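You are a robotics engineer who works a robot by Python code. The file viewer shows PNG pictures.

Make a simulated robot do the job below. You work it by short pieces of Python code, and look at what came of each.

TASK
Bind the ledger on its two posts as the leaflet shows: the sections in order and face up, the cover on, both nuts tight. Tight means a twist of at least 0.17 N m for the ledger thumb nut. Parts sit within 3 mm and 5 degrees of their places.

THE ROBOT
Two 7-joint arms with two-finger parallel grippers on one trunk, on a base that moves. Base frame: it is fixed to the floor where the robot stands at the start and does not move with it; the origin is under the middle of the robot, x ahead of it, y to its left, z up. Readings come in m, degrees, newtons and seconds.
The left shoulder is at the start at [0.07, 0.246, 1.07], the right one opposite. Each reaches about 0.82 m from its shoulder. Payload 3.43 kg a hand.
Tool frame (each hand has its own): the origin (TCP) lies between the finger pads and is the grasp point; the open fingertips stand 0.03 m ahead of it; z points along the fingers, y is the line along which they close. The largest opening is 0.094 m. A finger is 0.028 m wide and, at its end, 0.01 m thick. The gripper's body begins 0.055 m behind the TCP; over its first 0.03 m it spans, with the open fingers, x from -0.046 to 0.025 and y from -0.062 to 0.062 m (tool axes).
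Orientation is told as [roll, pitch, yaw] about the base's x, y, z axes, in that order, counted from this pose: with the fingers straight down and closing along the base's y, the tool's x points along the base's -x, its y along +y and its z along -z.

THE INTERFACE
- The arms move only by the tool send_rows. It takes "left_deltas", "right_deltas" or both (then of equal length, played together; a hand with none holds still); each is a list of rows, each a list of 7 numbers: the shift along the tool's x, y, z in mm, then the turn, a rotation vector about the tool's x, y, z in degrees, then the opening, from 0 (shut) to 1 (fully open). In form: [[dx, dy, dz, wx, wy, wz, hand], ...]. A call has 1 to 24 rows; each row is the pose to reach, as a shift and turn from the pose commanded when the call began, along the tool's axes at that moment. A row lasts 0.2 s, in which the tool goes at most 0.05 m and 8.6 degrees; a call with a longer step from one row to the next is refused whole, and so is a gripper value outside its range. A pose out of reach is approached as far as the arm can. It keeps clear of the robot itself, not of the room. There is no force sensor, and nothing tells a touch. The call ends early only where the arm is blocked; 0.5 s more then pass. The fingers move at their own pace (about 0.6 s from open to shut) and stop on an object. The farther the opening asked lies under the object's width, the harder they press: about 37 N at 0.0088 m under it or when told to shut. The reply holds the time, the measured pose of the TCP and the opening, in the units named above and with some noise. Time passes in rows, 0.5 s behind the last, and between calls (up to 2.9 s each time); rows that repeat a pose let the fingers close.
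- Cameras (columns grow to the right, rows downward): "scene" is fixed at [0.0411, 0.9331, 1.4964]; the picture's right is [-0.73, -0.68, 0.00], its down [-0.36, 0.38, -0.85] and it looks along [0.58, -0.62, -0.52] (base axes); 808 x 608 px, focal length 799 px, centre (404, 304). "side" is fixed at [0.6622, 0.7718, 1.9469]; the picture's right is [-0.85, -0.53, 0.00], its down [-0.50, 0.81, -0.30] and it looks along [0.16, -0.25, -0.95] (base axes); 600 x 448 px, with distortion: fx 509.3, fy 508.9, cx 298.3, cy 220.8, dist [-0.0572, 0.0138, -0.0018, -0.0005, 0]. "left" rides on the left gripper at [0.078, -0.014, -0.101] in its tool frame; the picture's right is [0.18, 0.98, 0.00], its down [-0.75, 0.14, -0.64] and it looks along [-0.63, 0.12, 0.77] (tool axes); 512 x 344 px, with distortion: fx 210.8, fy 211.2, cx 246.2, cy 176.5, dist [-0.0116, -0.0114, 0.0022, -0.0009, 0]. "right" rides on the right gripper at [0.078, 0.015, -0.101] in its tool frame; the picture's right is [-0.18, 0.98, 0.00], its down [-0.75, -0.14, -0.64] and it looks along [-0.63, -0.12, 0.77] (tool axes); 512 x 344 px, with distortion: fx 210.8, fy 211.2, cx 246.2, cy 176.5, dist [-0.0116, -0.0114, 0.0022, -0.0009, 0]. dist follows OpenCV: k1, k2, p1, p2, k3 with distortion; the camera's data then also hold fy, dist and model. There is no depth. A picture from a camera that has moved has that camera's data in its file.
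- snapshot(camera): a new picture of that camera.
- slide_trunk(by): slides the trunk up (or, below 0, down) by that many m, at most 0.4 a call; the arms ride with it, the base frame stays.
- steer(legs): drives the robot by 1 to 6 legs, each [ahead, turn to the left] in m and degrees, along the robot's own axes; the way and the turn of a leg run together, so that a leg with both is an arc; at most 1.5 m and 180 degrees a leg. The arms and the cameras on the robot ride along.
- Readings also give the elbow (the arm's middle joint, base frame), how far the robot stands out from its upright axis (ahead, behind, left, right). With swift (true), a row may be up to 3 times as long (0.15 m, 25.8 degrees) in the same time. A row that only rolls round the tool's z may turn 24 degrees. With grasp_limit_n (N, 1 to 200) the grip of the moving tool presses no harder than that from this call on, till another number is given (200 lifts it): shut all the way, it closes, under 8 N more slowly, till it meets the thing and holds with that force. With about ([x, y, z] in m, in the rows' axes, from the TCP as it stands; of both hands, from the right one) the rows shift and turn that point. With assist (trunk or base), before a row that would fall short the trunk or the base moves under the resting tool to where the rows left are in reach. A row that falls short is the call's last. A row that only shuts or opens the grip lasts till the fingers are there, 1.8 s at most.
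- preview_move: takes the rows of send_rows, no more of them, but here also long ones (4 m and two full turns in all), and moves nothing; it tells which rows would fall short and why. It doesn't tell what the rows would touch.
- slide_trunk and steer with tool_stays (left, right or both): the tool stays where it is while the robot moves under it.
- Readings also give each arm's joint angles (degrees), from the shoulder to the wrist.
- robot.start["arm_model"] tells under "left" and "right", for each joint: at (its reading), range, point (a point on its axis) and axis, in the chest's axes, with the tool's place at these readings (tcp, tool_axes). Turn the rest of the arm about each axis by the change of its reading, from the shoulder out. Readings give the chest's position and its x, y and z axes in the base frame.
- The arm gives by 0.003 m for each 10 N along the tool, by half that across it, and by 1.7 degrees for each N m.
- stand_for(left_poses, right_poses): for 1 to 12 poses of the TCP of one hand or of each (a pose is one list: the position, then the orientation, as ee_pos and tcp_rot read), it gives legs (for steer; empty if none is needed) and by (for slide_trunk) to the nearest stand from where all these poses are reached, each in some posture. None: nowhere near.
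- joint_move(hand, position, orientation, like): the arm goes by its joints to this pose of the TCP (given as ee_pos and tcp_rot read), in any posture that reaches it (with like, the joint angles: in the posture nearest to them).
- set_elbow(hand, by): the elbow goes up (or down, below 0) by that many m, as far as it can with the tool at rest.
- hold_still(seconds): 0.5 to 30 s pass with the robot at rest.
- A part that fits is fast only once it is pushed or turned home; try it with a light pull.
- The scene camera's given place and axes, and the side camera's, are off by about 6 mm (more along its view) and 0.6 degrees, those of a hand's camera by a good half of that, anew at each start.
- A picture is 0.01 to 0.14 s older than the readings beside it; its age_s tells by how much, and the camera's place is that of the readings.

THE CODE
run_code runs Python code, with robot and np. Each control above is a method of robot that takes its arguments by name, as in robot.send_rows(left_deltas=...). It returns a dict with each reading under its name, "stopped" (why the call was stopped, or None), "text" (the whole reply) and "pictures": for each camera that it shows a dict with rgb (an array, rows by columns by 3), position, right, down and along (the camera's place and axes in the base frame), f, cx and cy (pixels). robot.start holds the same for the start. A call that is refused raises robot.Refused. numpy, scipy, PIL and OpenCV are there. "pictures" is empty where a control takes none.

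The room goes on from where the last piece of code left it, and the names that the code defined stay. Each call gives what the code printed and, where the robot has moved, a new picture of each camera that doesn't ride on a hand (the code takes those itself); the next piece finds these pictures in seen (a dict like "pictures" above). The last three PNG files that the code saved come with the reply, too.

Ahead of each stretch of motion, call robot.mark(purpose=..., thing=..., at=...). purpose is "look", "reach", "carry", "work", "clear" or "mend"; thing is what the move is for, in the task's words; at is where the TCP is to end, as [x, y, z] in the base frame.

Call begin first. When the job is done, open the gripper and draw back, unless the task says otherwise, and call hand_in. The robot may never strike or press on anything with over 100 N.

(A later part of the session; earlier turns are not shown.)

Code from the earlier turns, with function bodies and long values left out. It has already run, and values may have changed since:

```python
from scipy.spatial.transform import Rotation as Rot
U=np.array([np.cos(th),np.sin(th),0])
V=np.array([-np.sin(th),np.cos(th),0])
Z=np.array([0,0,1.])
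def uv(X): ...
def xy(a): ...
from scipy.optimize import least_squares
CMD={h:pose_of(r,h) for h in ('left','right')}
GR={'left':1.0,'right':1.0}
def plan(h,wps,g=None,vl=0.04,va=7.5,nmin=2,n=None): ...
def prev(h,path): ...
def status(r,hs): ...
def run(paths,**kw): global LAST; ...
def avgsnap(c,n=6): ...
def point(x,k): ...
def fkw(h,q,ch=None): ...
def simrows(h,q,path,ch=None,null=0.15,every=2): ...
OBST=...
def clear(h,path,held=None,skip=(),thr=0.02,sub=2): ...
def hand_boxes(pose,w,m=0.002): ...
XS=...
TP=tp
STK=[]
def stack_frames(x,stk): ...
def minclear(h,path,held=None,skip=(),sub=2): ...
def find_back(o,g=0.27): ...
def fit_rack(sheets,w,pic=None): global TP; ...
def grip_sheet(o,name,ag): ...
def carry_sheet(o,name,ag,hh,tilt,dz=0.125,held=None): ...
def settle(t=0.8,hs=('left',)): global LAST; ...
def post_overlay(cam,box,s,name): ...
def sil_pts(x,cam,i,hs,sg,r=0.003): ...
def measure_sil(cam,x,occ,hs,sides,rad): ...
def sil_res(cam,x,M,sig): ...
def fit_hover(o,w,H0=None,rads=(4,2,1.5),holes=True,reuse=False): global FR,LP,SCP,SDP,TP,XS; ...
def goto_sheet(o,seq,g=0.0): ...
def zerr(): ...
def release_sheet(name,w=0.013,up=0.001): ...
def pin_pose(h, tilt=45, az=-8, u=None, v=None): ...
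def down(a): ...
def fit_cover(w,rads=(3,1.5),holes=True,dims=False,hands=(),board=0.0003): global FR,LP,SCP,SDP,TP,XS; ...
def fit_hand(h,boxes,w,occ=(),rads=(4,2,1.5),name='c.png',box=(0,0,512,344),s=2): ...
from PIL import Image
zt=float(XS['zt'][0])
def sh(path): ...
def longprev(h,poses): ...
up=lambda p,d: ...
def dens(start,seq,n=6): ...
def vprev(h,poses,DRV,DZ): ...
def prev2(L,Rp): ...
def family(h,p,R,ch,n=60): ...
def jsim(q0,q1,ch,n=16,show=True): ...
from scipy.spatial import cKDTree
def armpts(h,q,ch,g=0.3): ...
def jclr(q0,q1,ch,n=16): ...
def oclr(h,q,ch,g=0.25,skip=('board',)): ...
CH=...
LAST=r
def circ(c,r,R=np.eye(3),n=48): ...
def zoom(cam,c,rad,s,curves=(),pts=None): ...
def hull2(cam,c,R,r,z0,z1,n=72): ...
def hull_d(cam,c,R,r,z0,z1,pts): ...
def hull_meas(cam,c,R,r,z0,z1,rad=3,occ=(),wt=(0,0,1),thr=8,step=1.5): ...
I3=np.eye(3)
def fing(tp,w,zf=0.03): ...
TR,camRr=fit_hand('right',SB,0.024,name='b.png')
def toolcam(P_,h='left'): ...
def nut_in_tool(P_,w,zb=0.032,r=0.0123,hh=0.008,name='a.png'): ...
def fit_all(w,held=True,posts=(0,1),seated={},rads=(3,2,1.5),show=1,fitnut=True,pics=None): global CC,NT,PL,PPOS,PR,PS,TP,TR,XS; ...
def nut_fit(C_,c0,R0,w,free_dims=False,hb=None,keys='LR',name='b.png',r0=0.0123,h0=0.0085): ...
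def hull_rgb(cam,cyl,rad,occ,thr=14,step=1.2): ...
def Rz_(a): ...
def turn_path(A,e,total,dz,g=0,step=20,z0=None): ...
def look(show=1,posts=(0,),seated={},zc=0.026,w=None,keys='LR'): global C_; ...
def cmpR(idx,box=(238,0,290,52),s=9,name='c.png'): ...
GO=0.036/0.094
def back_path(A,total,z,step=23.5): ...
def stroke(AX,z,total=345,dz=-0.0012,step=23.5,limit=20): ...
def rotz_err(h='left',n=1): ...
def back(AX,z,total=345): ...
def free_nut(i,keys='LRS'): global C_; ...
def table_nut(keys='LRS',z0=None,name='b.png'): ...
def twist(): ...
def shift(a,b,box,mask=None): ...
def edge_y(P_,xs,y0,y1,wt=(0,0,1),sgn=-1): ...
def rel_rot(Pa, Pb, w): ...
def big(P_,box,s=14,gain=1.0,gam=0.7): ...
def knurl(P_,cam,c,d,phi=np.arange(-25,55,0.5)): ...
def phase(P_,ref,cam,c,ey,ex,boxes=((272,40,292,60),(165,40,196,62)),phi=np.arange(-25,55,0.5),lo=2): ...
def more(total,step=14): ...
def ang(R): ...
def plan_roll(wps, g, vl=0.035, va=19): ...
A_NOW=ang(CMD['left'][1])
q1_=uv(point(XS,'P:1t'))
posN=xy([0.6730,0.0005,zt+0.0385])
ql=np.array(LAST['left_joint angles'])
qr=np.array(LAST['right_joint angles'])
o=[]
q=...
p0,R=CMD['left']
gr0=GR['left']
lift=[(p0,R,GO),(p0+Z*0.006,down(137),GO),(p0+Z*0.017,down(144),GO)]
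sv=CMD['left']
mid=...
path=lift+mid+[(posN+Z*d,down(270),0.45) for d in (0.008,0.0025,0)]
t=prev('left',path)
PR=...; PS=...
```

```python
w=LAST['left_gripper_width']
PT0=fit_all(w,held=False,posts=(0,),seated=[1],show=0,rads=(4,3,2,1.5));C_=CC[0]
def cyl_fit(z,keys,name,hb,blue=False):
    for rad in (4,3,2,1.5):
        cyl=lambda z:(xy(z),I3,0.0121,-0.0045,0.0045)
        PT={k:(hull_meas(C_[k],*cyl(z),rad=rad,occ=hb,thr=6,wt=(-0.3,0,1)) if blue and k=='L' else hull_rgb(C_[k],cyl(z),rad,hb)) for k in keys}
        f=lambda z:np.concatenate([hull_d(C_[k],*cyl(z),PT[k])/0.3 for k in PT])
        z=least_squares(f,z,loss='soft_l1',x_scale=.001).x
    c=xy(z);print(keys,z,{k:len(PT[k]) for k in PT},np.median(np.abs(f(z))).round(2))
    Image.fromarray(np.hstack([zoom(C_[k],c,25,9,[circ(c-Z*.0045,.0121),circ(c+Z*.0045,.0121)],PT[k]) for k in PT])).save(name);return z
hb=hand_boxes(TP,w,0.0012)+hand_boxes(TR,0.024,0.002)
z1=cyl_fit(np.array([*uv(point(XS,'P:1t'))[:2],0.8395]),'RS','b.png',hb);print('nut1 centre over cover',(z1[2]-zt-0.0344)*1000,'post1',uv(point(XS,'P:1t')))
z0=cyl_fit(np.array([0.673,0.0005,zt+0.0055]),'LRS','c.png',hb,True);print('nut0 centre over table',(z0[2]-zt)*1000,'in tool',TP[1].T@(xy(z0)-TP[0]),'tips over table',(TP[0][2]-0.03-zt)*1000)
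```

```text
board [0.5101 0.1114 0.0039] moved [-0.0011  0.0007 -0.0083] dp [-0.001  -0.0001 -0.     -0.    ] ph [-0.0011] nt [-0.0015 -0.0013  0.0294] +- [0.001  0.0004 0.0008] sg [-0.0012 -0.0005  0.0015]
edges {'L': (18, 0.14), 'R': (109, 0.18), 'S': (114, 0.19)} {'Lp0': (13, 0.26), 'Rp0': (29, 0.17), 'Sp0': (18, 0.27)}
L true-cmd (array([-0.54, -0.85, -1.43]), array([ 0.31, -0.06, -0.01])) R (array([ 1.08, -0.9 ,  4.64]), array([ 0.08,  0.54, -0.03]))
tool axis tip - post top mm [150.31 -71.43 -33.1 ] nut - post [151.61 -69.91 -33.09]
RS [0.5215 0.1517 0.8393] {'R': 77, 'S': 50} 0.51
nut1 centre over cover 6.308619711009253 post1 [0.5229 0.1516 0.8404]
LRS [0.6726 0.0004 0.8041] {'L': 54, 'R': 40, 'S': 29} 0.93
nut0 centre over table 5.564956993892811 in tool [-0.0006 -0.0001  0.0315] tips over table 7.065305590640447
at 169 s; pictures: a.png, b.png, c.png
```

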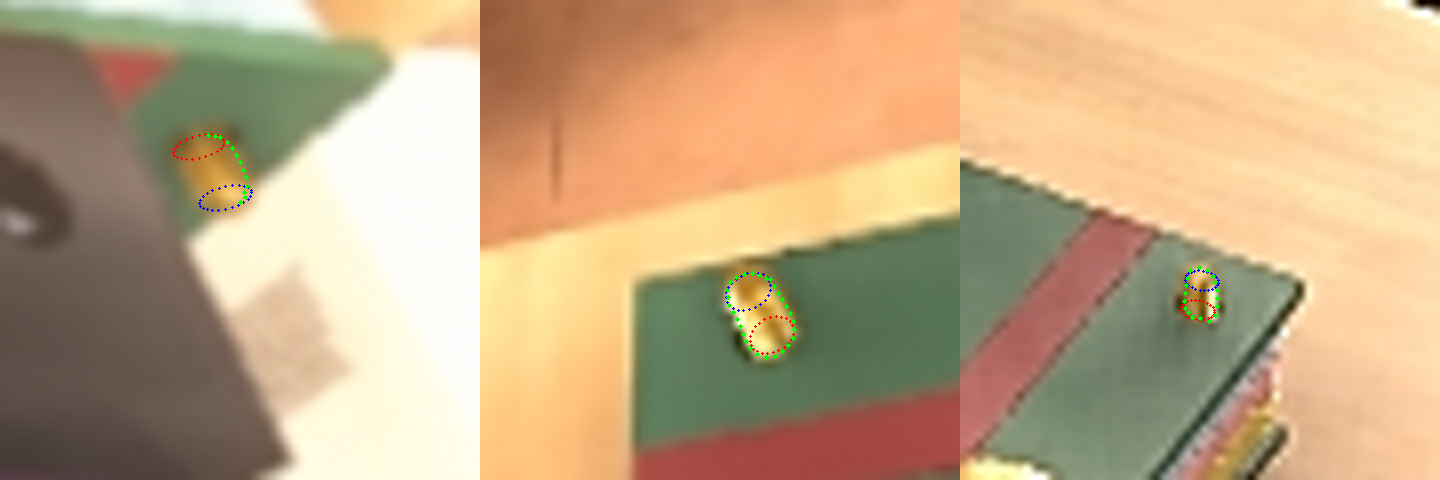

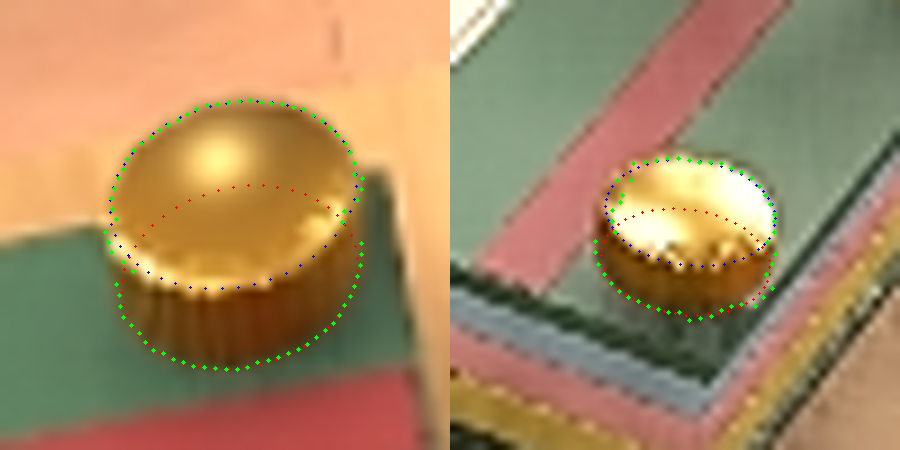

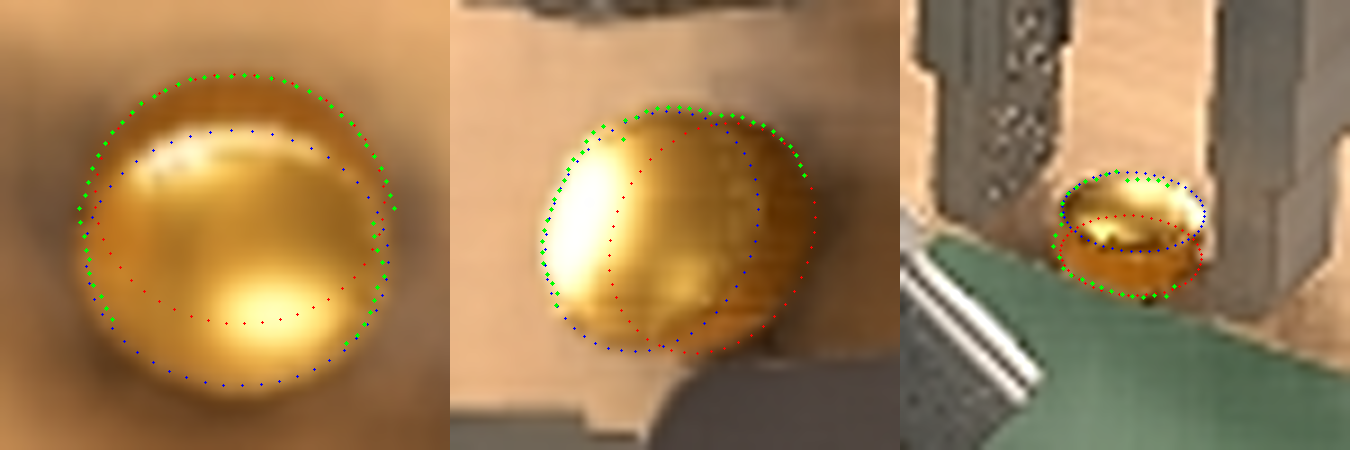

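```python
p0,R=CMD['left'];pos=p0+V*0.0005-Z*0.0054
robot.mark(purpose="reach",thing="second thumb nut",at=[float(a) for a in pos])
run({'left':[((p0+pos)/2,R,0.40),(pos,R,0.34),(pos,R,0.31),(pos,R,0.31),(pos,R,0.0)]},grasp_limit_n=20)
w=LAST['left_gripper_width'];PL=avgsnap('left',6)
for zb in (0.031,0.0325): NT=nut_in_tool(PL,w,zb,name='c.png')
hovp=PT0+Z*(0.0325+0.016)+Z*0.0012;print(uv(PT0))
path=plan('left',[(pos+Z*0.022,down(274)),(xy([0.645,0.0,0.882]),down(292)),(xy([0.575,0.012,0.897]),down(325)),(xy([0.530,0.045,0.897]),down(360)),(hovp,down(385))],va=8.2)
clear('left',path,skip=('n0',));t=prev('left',path);q=np.array(LAST['left_joint angles']);o=[]
for a in path: q=simrows('left',q,[a],every=0);o.append(jclr(q,q,CH,1))
print(q.round(),o,uv(fkw('left',q,CH)[2][3]))
```

```text
left uv [0.6707 0.0003 0.831 ] err mm [-2.3 -0.7 -0.7] rot err [ 0.3 -0.2 -0.1] w 0.0239 q [123.8, 38.1, 29.1, 132.3, -80.9, -52.3, 115.1] elbow [0.44 0.02 1.26]
t 171.3 stopped None chest [ 0.7309 -0.3884  1.1488] ["left joints allow a turn about the tool's z of: [290.0, -180.0]"]
nut in tool [-0.0014  0.0004  0.031 ] 49 0.6
nut in tool [-0.0023  0.0006  0.0325] 51 0.38
[0.5222 0.0712 0.8393]
rows 16 close: [((0.0134, 0), ('fing', 'table')), ((0.0185, 15), ('fing', 'post0'))]
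every row is in reach
[156.  28. -12. 130. -40. -31. 163.] [0.037, 0.032, 0.036, 0.048, 0.066, 0.076, 0.08, 0.087, 0.087, 0.078, 0.07, 0.052, 0.043, 0.047, 0.047, 0.045] [ 0.4314 -0.0712  1.3692]
at 171 s; pictures: scene, side, c.png
```

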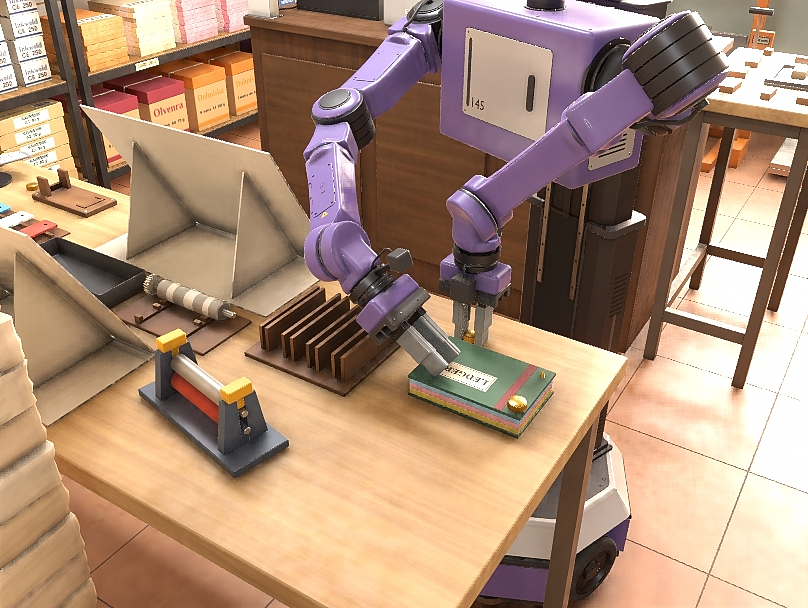

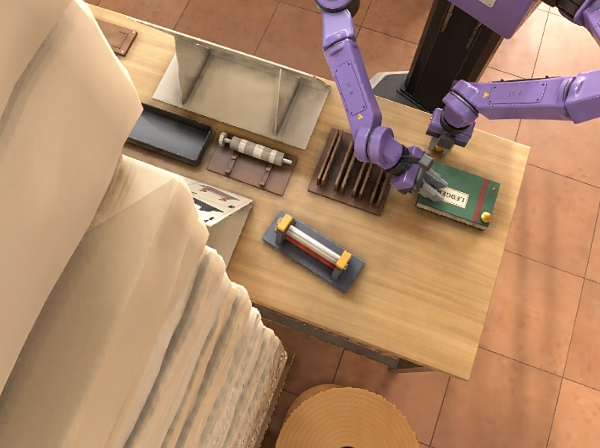

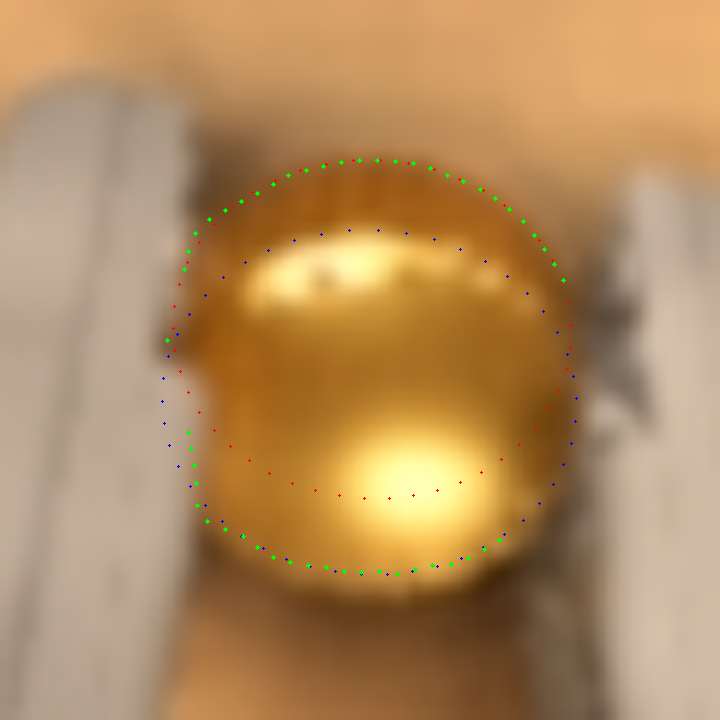

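```python
NT=np.array([-0.0012,0.0002,0.0312])
hovp=PT0+Z*(0.0312+0.0185)-down(378)@[NT[0],NT[1],0]
path=plan('left',[(pos+Z*0.022,down(274)),(xy([0.645,0.0,0.882]),down(291)),(xy([0.575,0.012,0.897]),down(322)),(xy([0.530,0.045,0.897]),down(355)),(hovp,down(378))],va=8.2)
t=prev('left',path)
if 'every row' in t['text']:
    robot.mark(purpose="carry",thing="second thumb nut",at=[float(a) for a in hovp])
    run({'left':path})
    PT0=fit_all(w,posts=(0,),seated=[1],show=0,rads=(5,3,2,1.5))
    Image.fromarray(PL['rgb']).resize((1024,688),Image.BICUBIC).save('c.png')
```

```text
every row is in reach
left uv [0.5227 0.0712 0.8891] err mm [-0.5 -0.6  0.1] rot err [0. 0. 0.] w 0.0237 q [156.7, 31.1, -11.7, 130.2, -44.4, -33.4, 160.6] elbow [ 0.42 -0.07  1.36]
t 174.7 stopped None chest [ 0.7305 -0.3886  1.1508] ["left joints allow a turn about the tool's z of: [360.0, -100.0]"]
board [0.5097 0.1116 0.0034] moved [-0.0004  0.0002 -0.0005] dp [-0.0008 -0.0002 -0.     -0.    ] ph [-0.0009] nt [-0.0023 -0.0009  0.0342] +- [0.0007 0.0003 0.0012] sg [-0.0013 -0.0005  0.0017]
edges {'L': (78, 0.07), 'R': (109, 0.19), 'S': (105, 0.17)} {'Lp0': (11, 0.17), 'Ln': (16, 0.53), 'Rp0': (27, 0.19), 'Sp0': (13, 0.39)}
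L true-cmd (array([-0.43,  0.23, -1.06]), array([-0.06,  0.1 ,  0.02])) R (array([ 0.81, -0.74,  4.84]), array([ 0.09,  0.54, -0.04]))
tool axis tip - post top mm [ 0.77  0.69 14.24] nut - post [-1.69  0.85 14.25]
at 175 s; pictures: scene, side, a.png, c.png
```

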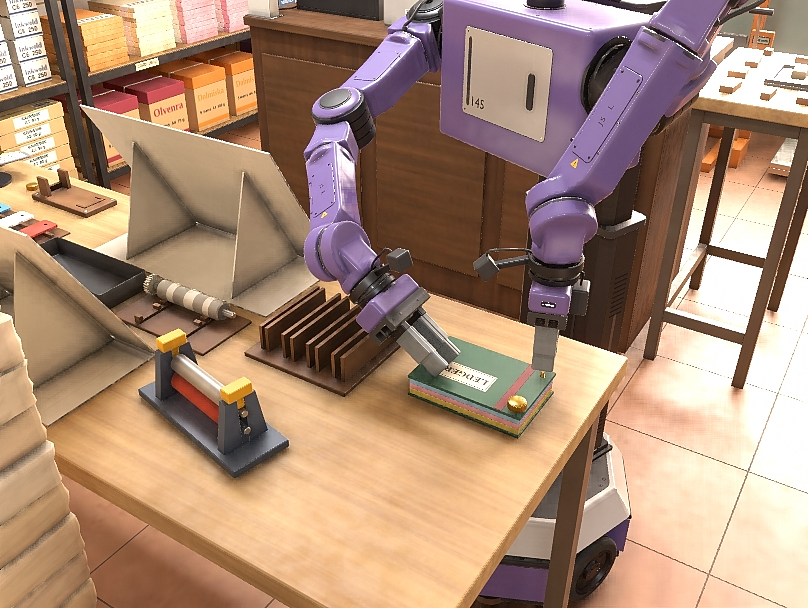

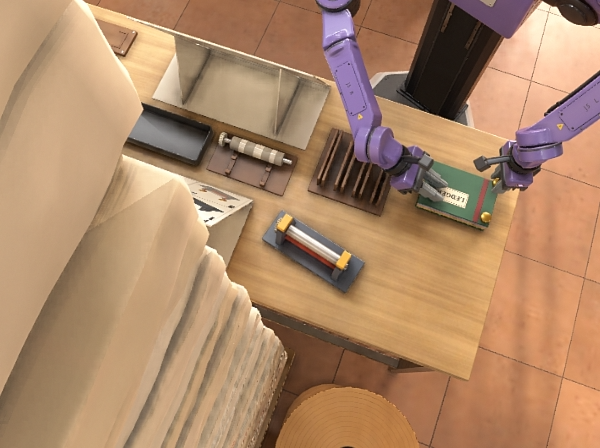

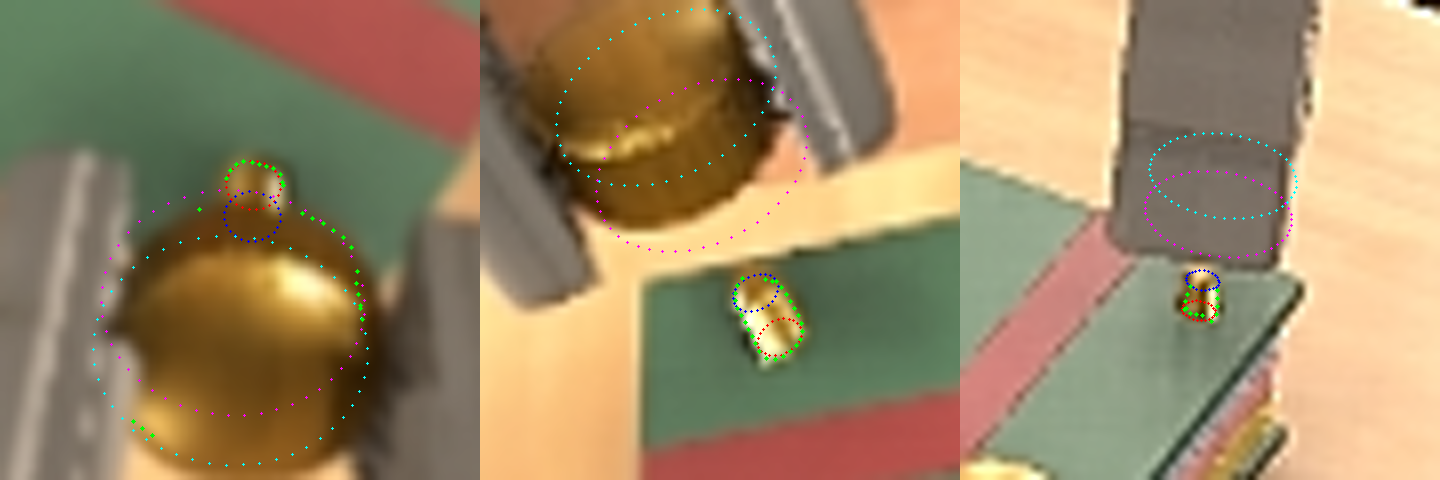

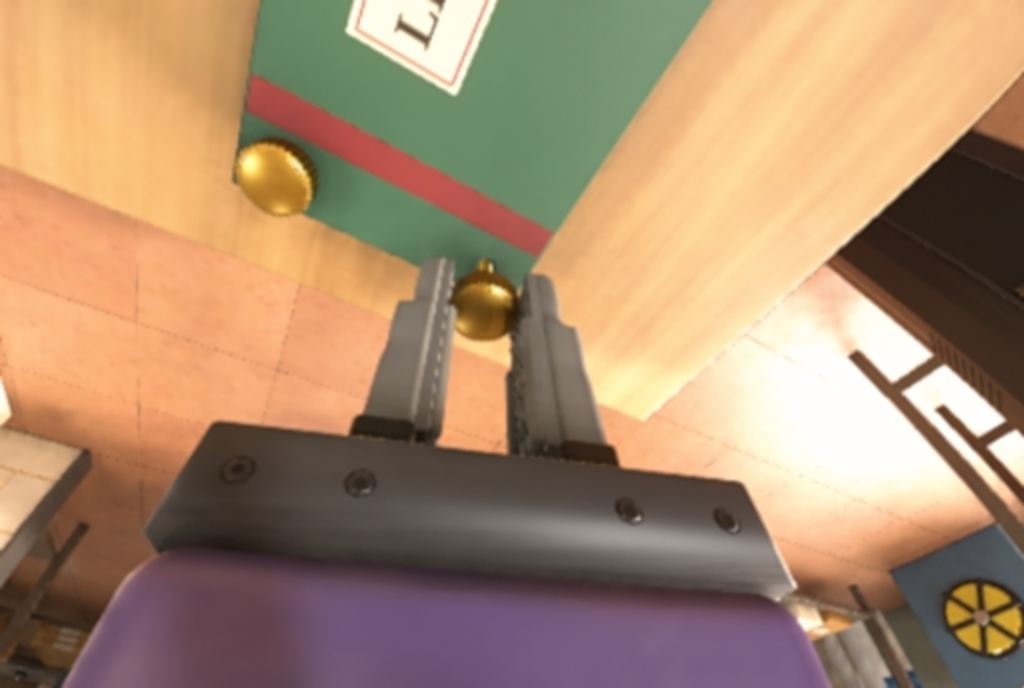

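```python
def held_fit(w,c0=(-0.0012,0.0002,0.0258),tilt=0.01,name='b.png'):
    C_=CC[0];hb=hand_boxes(TP,w,0.0006);z=np.array([*c0,0,0]);zp=z.copy();sg=np.array([.002,.0005,.002,tilt,tilt])
    cyl=lambda z:(TP[0]+TP[1]@z[:3],TP[1]@Rot.from_rotvec([z[3],z[4],0]).as_matrix(),0.0121,-0.0045,0.0045)
    for rad in (3,2,1.5):
        PT={k:hull_rgb(C_[k],cyl(z),rad,hb) for k in 'LR'}
        if 'p0' in CC[1]: PT={k:p_[hull_d(C_[k],*CC[1]['p0'],p_)>1.5] if len(p_) else p_ for k,p_ in PT.items()}
        f=lambda z:np.r_[np.concatenate([hull_d(C_[k],*cyl(z),PT[k])/0.3 for k in PT]),(z-zp)/sg]
        z=least_squares(f,z,loss='soft_l1',x_scale=sg).x
    c,R=cyl(z)[:2];print('in tool',z[:3],'tilt',np.degrees(z[3:]).round(1),{k:len(PT[k]) for k in PT},'res',np.median(np.abs(f(z))).round(2),'centre-post mm',(uv(c-PT0)*1000).round(2),'over cover',round((c[2]-zt-0.0344)*1000,2))
    Image.fromarray(np.hstack([zoom(C_[k],c,28,11,[circ(c-R[:,2]*.0045,.0121,R),circ(c+R[:,2]*.0045,.0121,R)],PT[k]) for k in PT])).save(name);return c,z
NT=np.array([-0.0012,0.0002,0.0308])
PT0=fit_all(w,posts=(0,),seated=[1],show=0,rads=(4,2,1.5),fitnut=False,pics=(PL,PR,PS))
c,zN=held_fit(w)
```

```text
board [0.5098 0.1117 0.0027] moved [ 0.0001  0.0001 -0.0007] dp [-0.0009 -0.0003  0.      0.    ] ph [-0.001] nt [-0.0012  0.0002  0.0308] +- [0. 0. 0.] sg [-0.0014 -0.0006  0.0022]
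edges {'L': (79, 0.08), 'R': (109, 0.2), 'S': (107, 0.18)} {'Lp0': (13, 0.22), 'Ln': (13, 0.17), 'Rp0': (27, 0.17), 'Sp0': (15, 0.42)}
L true-cmd (array([-0.46,  0.25, -1.08]), array([-0.06,  0.09,  0.01])) R (array([ 0.8 , -0.74,  4.84]), array([ 0.09,  0.54, -0.04]))
tool axis tip - post top mm [ 0.77  0.7  17.73] nut - post [-0.31  0.14 17.74]
in tool [-0.0006  0.0003  0.0243] tilt [1.2 0.3] {'L': 43, 'R': 21} res 0.28 centre-post mm [ 0.34  0.22 24.25] over cover 30.73
at 175 s; pictures: a.png, b.png
```

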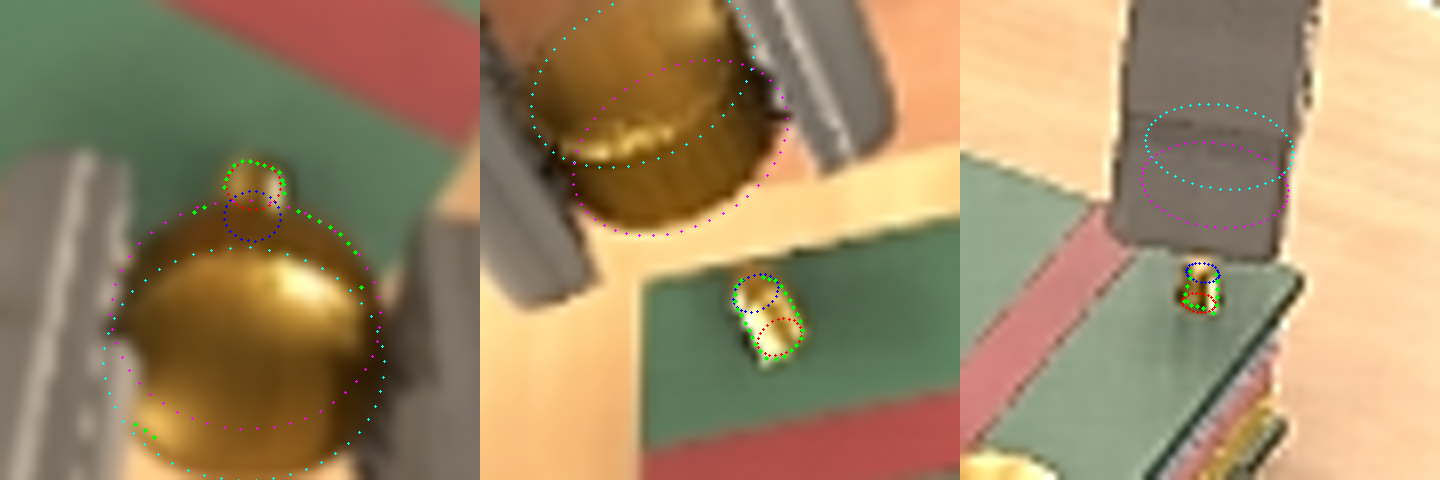

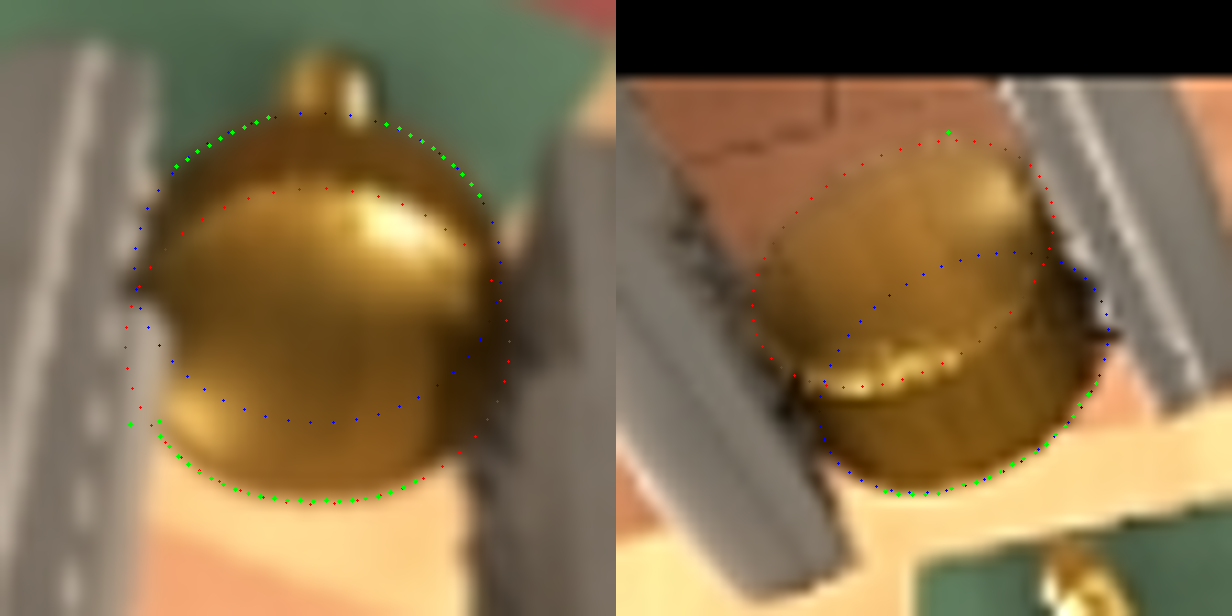

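```python
d=PT0+Z*0.0080-c-U*0.0002;p0,R=CMD['left'];pos=p0+d
robot.mark(purpose="carry",thing="second thumb nut",at=[float(a) for a in pos])
run({'left':[(p0+d*[min(1,2*s),min(1,2*s),s],R,0) for s in (0.25,0.6,0.87,1)]})
PT0ref=PT0.copy();Bref=XS['B'].copy();sgref=XS['s_g'].copy()
def refit(w):
    global PT0,NT
    NT=np.array([zN[0],zN[1],zN[2]+0.0053]);XS['B']=Bref.copy();XS['s_g']=sgref.copy()
    cov0=stack_frames(XS,STK)[-1];loc=cov0[1].T@(PT0ref-cov0[0])
    fit_all(w,posts=(),seated=[1],show=0,rads=(4,2,1.5),fitnut=False)
    cov=stack_frames(XS,STK)[-1];PT0=cov[0]+cov[1]@loc;print('post by cover',uv(PT0),'shift mm',(uv(PT0-PT0ref)*1000).round(2))
refit(w);c,zN=held_fit(w,c0=zN[:3])
```

```text
left uv [0.523  0.072  0.8747] err mm [0.3 0.4 1.9] rot err [-0.13  0.06 -0.2 ] w 0.0237 q [152.2, 26.4, -12.3, 129.3, -39.4, -27.0, 154.0] elbow [ 0.44 -0.06  1.36]
t 175.9 stopped None chest [ 0.7305 -0.3884  1.1508] ["left joints allow a turn about the tool's z of: [360.0, -100.0]"]
board [0.5108 0.1119 0.0041] moved [0.001  0.0003 0.0014] dp [ 0. -0.  0. -0.] ph [-0.] nt [-0.0006  0.0003  0.0296] +- [0. 0. 0.] sg [-0.0016 -0.0007  0.0021]
edges {'L': (78, 0.13), 'R': (96, 0.21), 'S': (106, 0.12)} {'Ln': (16, 0.25), 'Rn': (15, 0.44)}
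L true-cmd (array([-0.16,  1.27, -0.  ]), array([-0.18,  0.01, -0.26])) R (array([ 1.78, -0.49,  4.81]), array([0.15, 0.55, 0.07]))
tool axis tip - post top mm [-1.39  0.89  2.79] nut - post [-1.82  0.41  2.79]
post by cover [0.5229 0.0715 0.8394] shift mm [0.88 0.16 0.  ]
in tool [-0.0008  0.0006  0.0246] tilt [ 0.2 -0.1] {'L': 44, 'R': 35} res 0.65 centre-post mm [-0.92  0.46  8.76] over cover 15.24
at 176 s; pictures: scene, side, a.png, b.png
```

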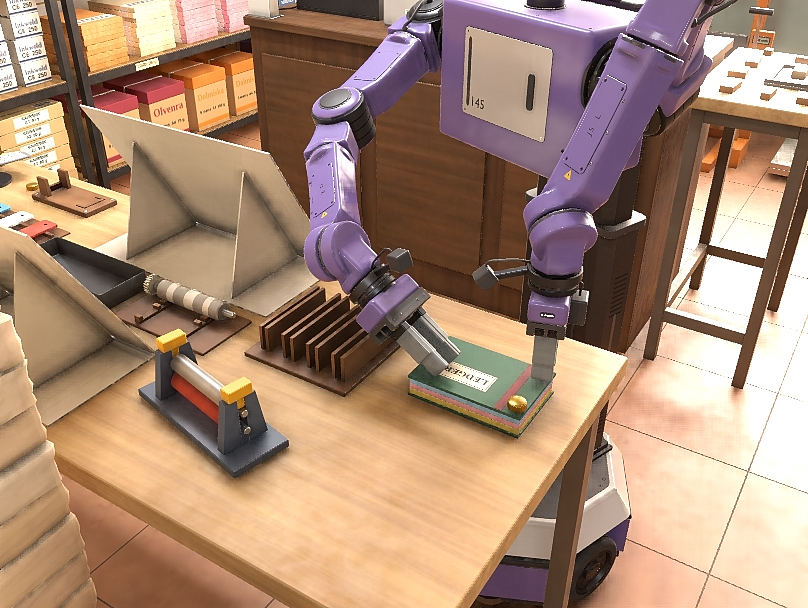

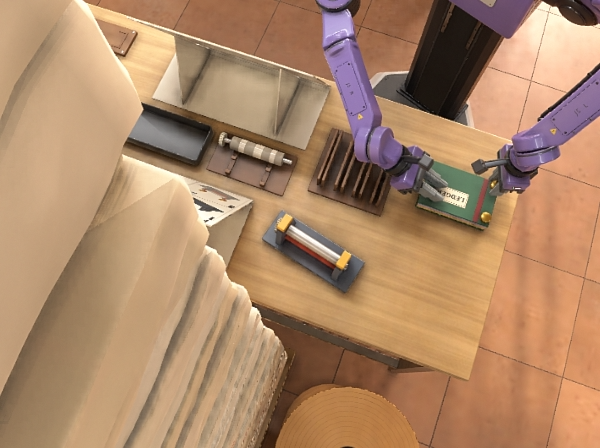

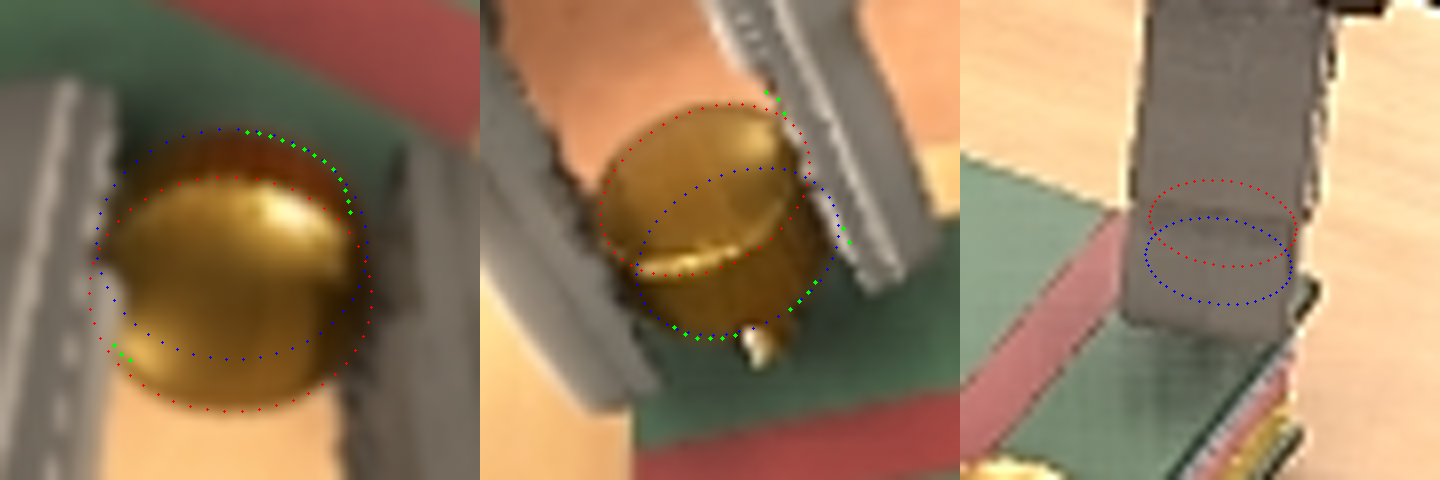

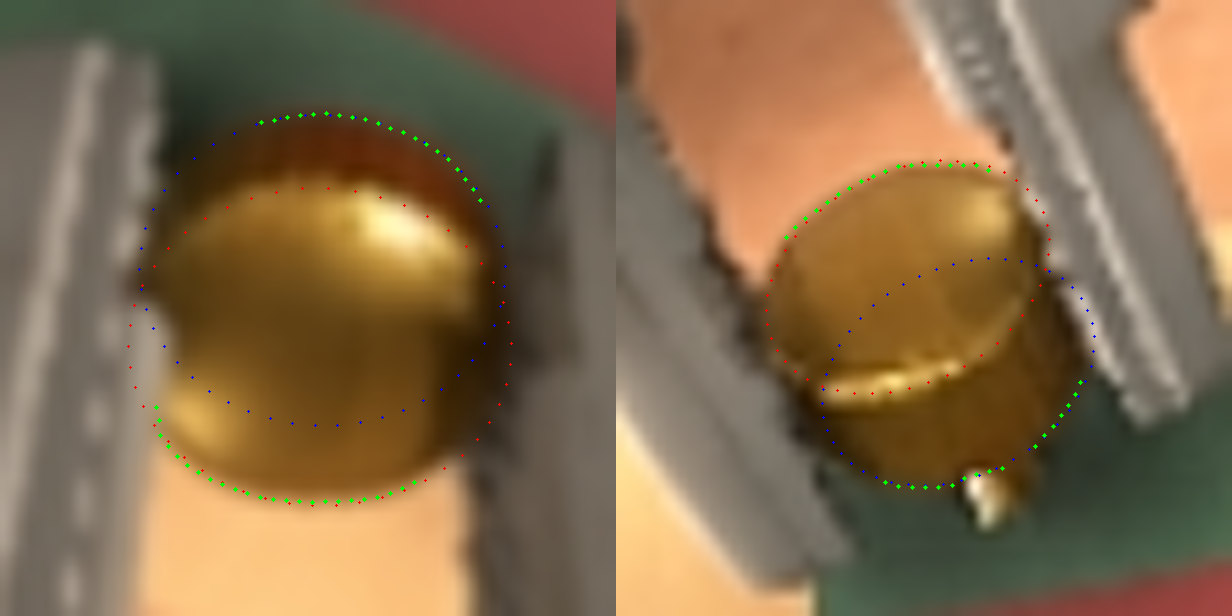

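```python
p0,R=CMD['left'];d=xy([0.0002,-0.0005,-0.0056]);pos=p0+d
robot.mark(purpose="carry",thing="second thumb nut",at=[float(a) for a in pos])
run({'left':[(p0+d*[min(1,3*s),min(1,3*s),s],R,0) for s in (0.25,0.55,0.82,1)]})
refit(LAST['left_gripper_width']);c,zN=held_fit(w,c0=zN[:3],tilt=0.1)
```

```text
left uv [0.5231 0.0712 0.8692] err mm [0.2 0.1 2. ] rot err [ 0.   0.  -0.1] w 0.0237 q [150.2, 22.6, -13.2, 129.3, -32.7, -22.9, 146.9] elbow [ 0.46 -0.05  1.37]
t 177.1 stopped None chest [ 0.7307 -0.3887  1.1511] ["left joints allow a turn about the tool's z of: [360.0, -100.0]"]
board [0.5107 0.1114 0.0058] moved [ 0.0009 -0.0003  0.0031] dp [ 0. -0.  0.  0.] ph [-0.] nt [-0.0008  0.0006  0.0299] +- [0. 0. 0.] sg [-0.0015 -0.0007  0.0027]
edges {'L': (78, 0.08), 'R': (95, 0.14), 'S': (104, 0.14)} {'Ln': (11, 0.3), 'Rn': (16, 0.1)}
L true-cmd (array([-0.51,  0.5 ,  0.46]), array([ 0.08, -0.04, -0.02])) R (array([ 1.52, -0.72,  4.71]), array([ 0.11,  0.53, -0.07]))
tool axis tip - post top mm [-1.46  0.25 -2.66] nut - post [-2.06 -0.58 -2.66]
post by cover [0.5229 0.071  0.8394] shift mm [ 0.93 -0.31  0.  ]
in tool [-0.0006  0.0003  0.0244] tilt [ 1.2 -0.3] {'L': 42, 'R': 32} res 0.22 centre-post mm [-0.96  0.11  3.84] over cover 10.32
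at 177 s; pictures: scene, side, a.png, b.png
```

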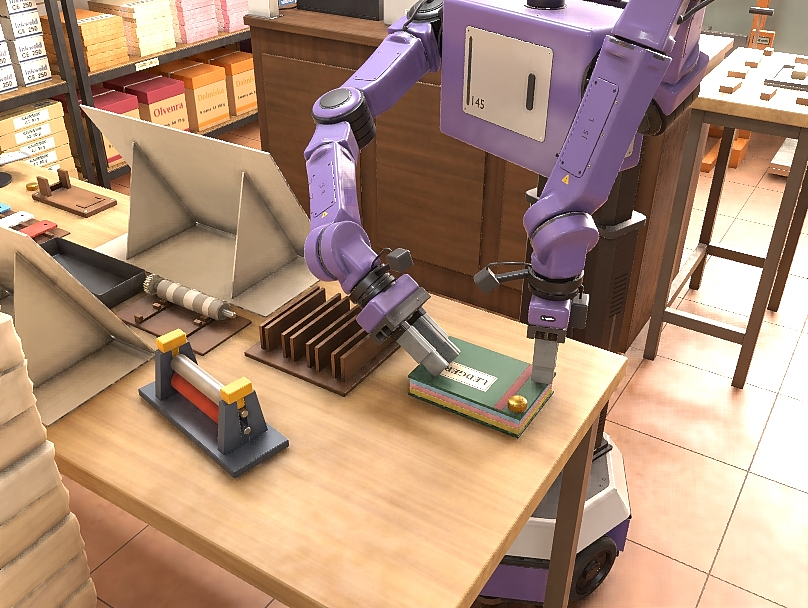

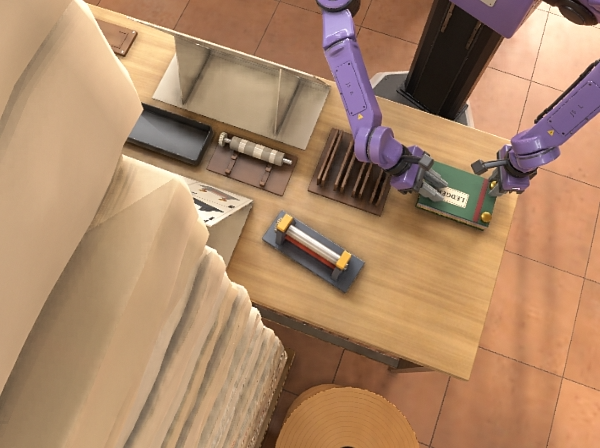

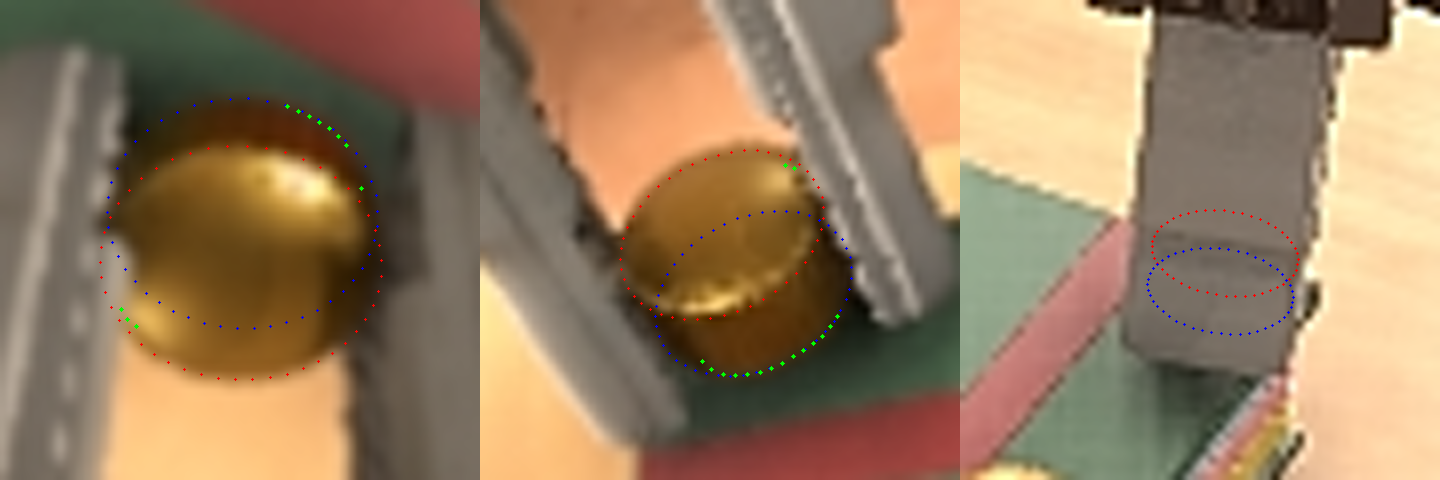

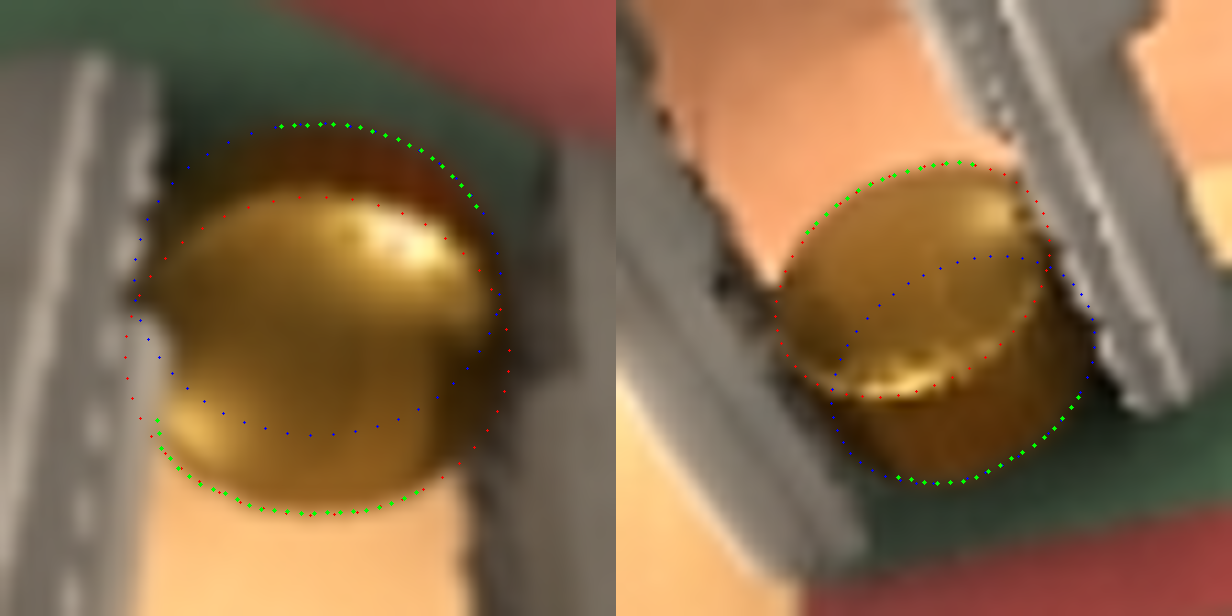

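```python
def prev_roll(total,n=12):
    t=robot.preview_move(left_deltas=[[0,0,0,0,0,total*(i+1)/n,0] for i in range(n)]);return t['text']
for tot in (355,375,390): print(tot,prev_roll(tot)[:150])
p0,R=CMD['left'];E=np.array([-0.0006,0.0002]);AX0=p0+R@[*E,0]
path=[(p0-Z*0.0008,R,0)]+turn_path(AX0,E,365,-0.0012,step=22.5,z0=p0[2]-0.0008)
q=simrows('left',np.array(LAST['left_joint angles']),path,every=3)
H2=[(None,avgsnap('right',8),None)]
```

```text
355 every row is in reach
375 every row is in reach
390 left hand would fall short: row 12 (row 12: joint 1, 7 at its end (1 is at the shoulder); short by 0.001 m and 8.0 degrees; another posture of the arm
2 tcp [0.52 0.07 0.87] z [ 0.  0. -1.] [151.  29. -11. 129. -45. -27. 127.] step 13 m 15 e 0.000 wr [0.52 0.07 1.06] el [ 0.43 -0.05  1.36]
5 tcp [0.52 0.07 0.87] z [ 0.  0. -1.] [155.  45.  -8. 129. -62. -42.  80.] step 17 m 15 e 0.000 wr [0.52 0.07 1.06] el [ 0.36 -0.06  1.32]
8 tcp [0.52 0.07 0.87] z [ 0.  0. -1.] [157.  57.  -6. 129. -68. -55.  23.] step 20 m 13 e 0.000 wr [0.52 0.07 1.06] el [ 0.32 -0.08  1.28]
11 tcp [0.52 0.07 0.87] z [ 0.  0. -1.] [159.  67.  -4. 129. -71. -65. -38.] step 20 m 11 e 0.000 wr [0.52 0.07 1.06] el [ 0.29 -0.09  1.24]
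14 tcp [0.52 0.07 0.87] z [ 0.  0. -1.] [ 160.   74.   -3.  129.  -72.  -73. -100.] step 21 m 10 e 0.000 wr [0.52 0.07 1.06] el [ 0.28 -0.09  1.21]
17 tcp [0.52 0.07 0.87] z [ 0.  0. -1.] [ 160.   82.   -1.  129.  -74.  -82. -162.] step 20 m 10 e 0.000 wr [0.52 0.07 1.06] el [ 0.26 -0.1   1.18]
18 tcp [0.52 0.07 0.87] z [ 0.  0. -1.] [ 157.   90.    5.  129.  -74.  -91. -170.] step 9 m 2 e 0.000 wr [0.52 0.07 1.06] el [ 0.26 -0.12  1.14]
at 177 s; pictures: scene, side
```

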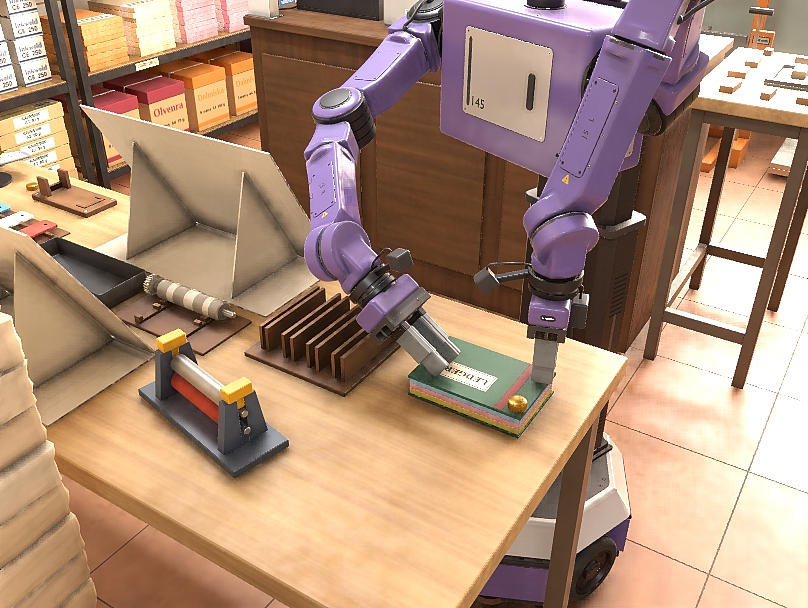

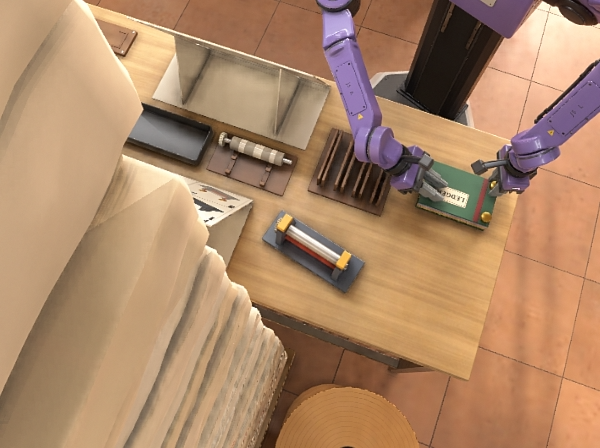

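```python
TS=354.4
path=[(p0-Z*0.0008,R,0)]+turn_path(AX0,E,TS,-0.0011,step=22.5,z0=p0[2]-0.0008)
robot.mark(purpose="work",thing="second thumb nut",at=[float(a) for a in path[-1][0]])
run({'left':path});twist();H2.append((None,avgsnap('right',10),None))
def cmp2(idx,box=(150,18,202,70),s=9,name='c.png'):
    im=np.hstack([big(H2[i][1],box,s,gam=0.8) for i in idx]).copy();im[::s*5,::6]=(255,0,0);Image.fromarray(im).save(name)
cmp2([0,1]);print(uv(AX0))
```

```text
left uv [0.5218 0.0711 0.8684] err mm [-1.1  0.   3.1] rot err [ 0.01  0.22 -0.  ] w 0.0237 q [161.8, 77.6, -3.4, 129.1, -72.7, -77.8, -163.1] elbow [ 0.27 -0.1   1.2 ]
t 181.5 stopped None chest [ 0.7299 -0.3884  1.15  ] ["left joints allow a turn about the tool's z of: [10.0, -360.0]"]
twist lag -0.0 (array([-3.04,  1.63,  1.38]), array([0.03, 0.17, 0.03]))
[0.5224 0.0707 0.8672]
at 182 s; pictures: scene, side, c.png
```

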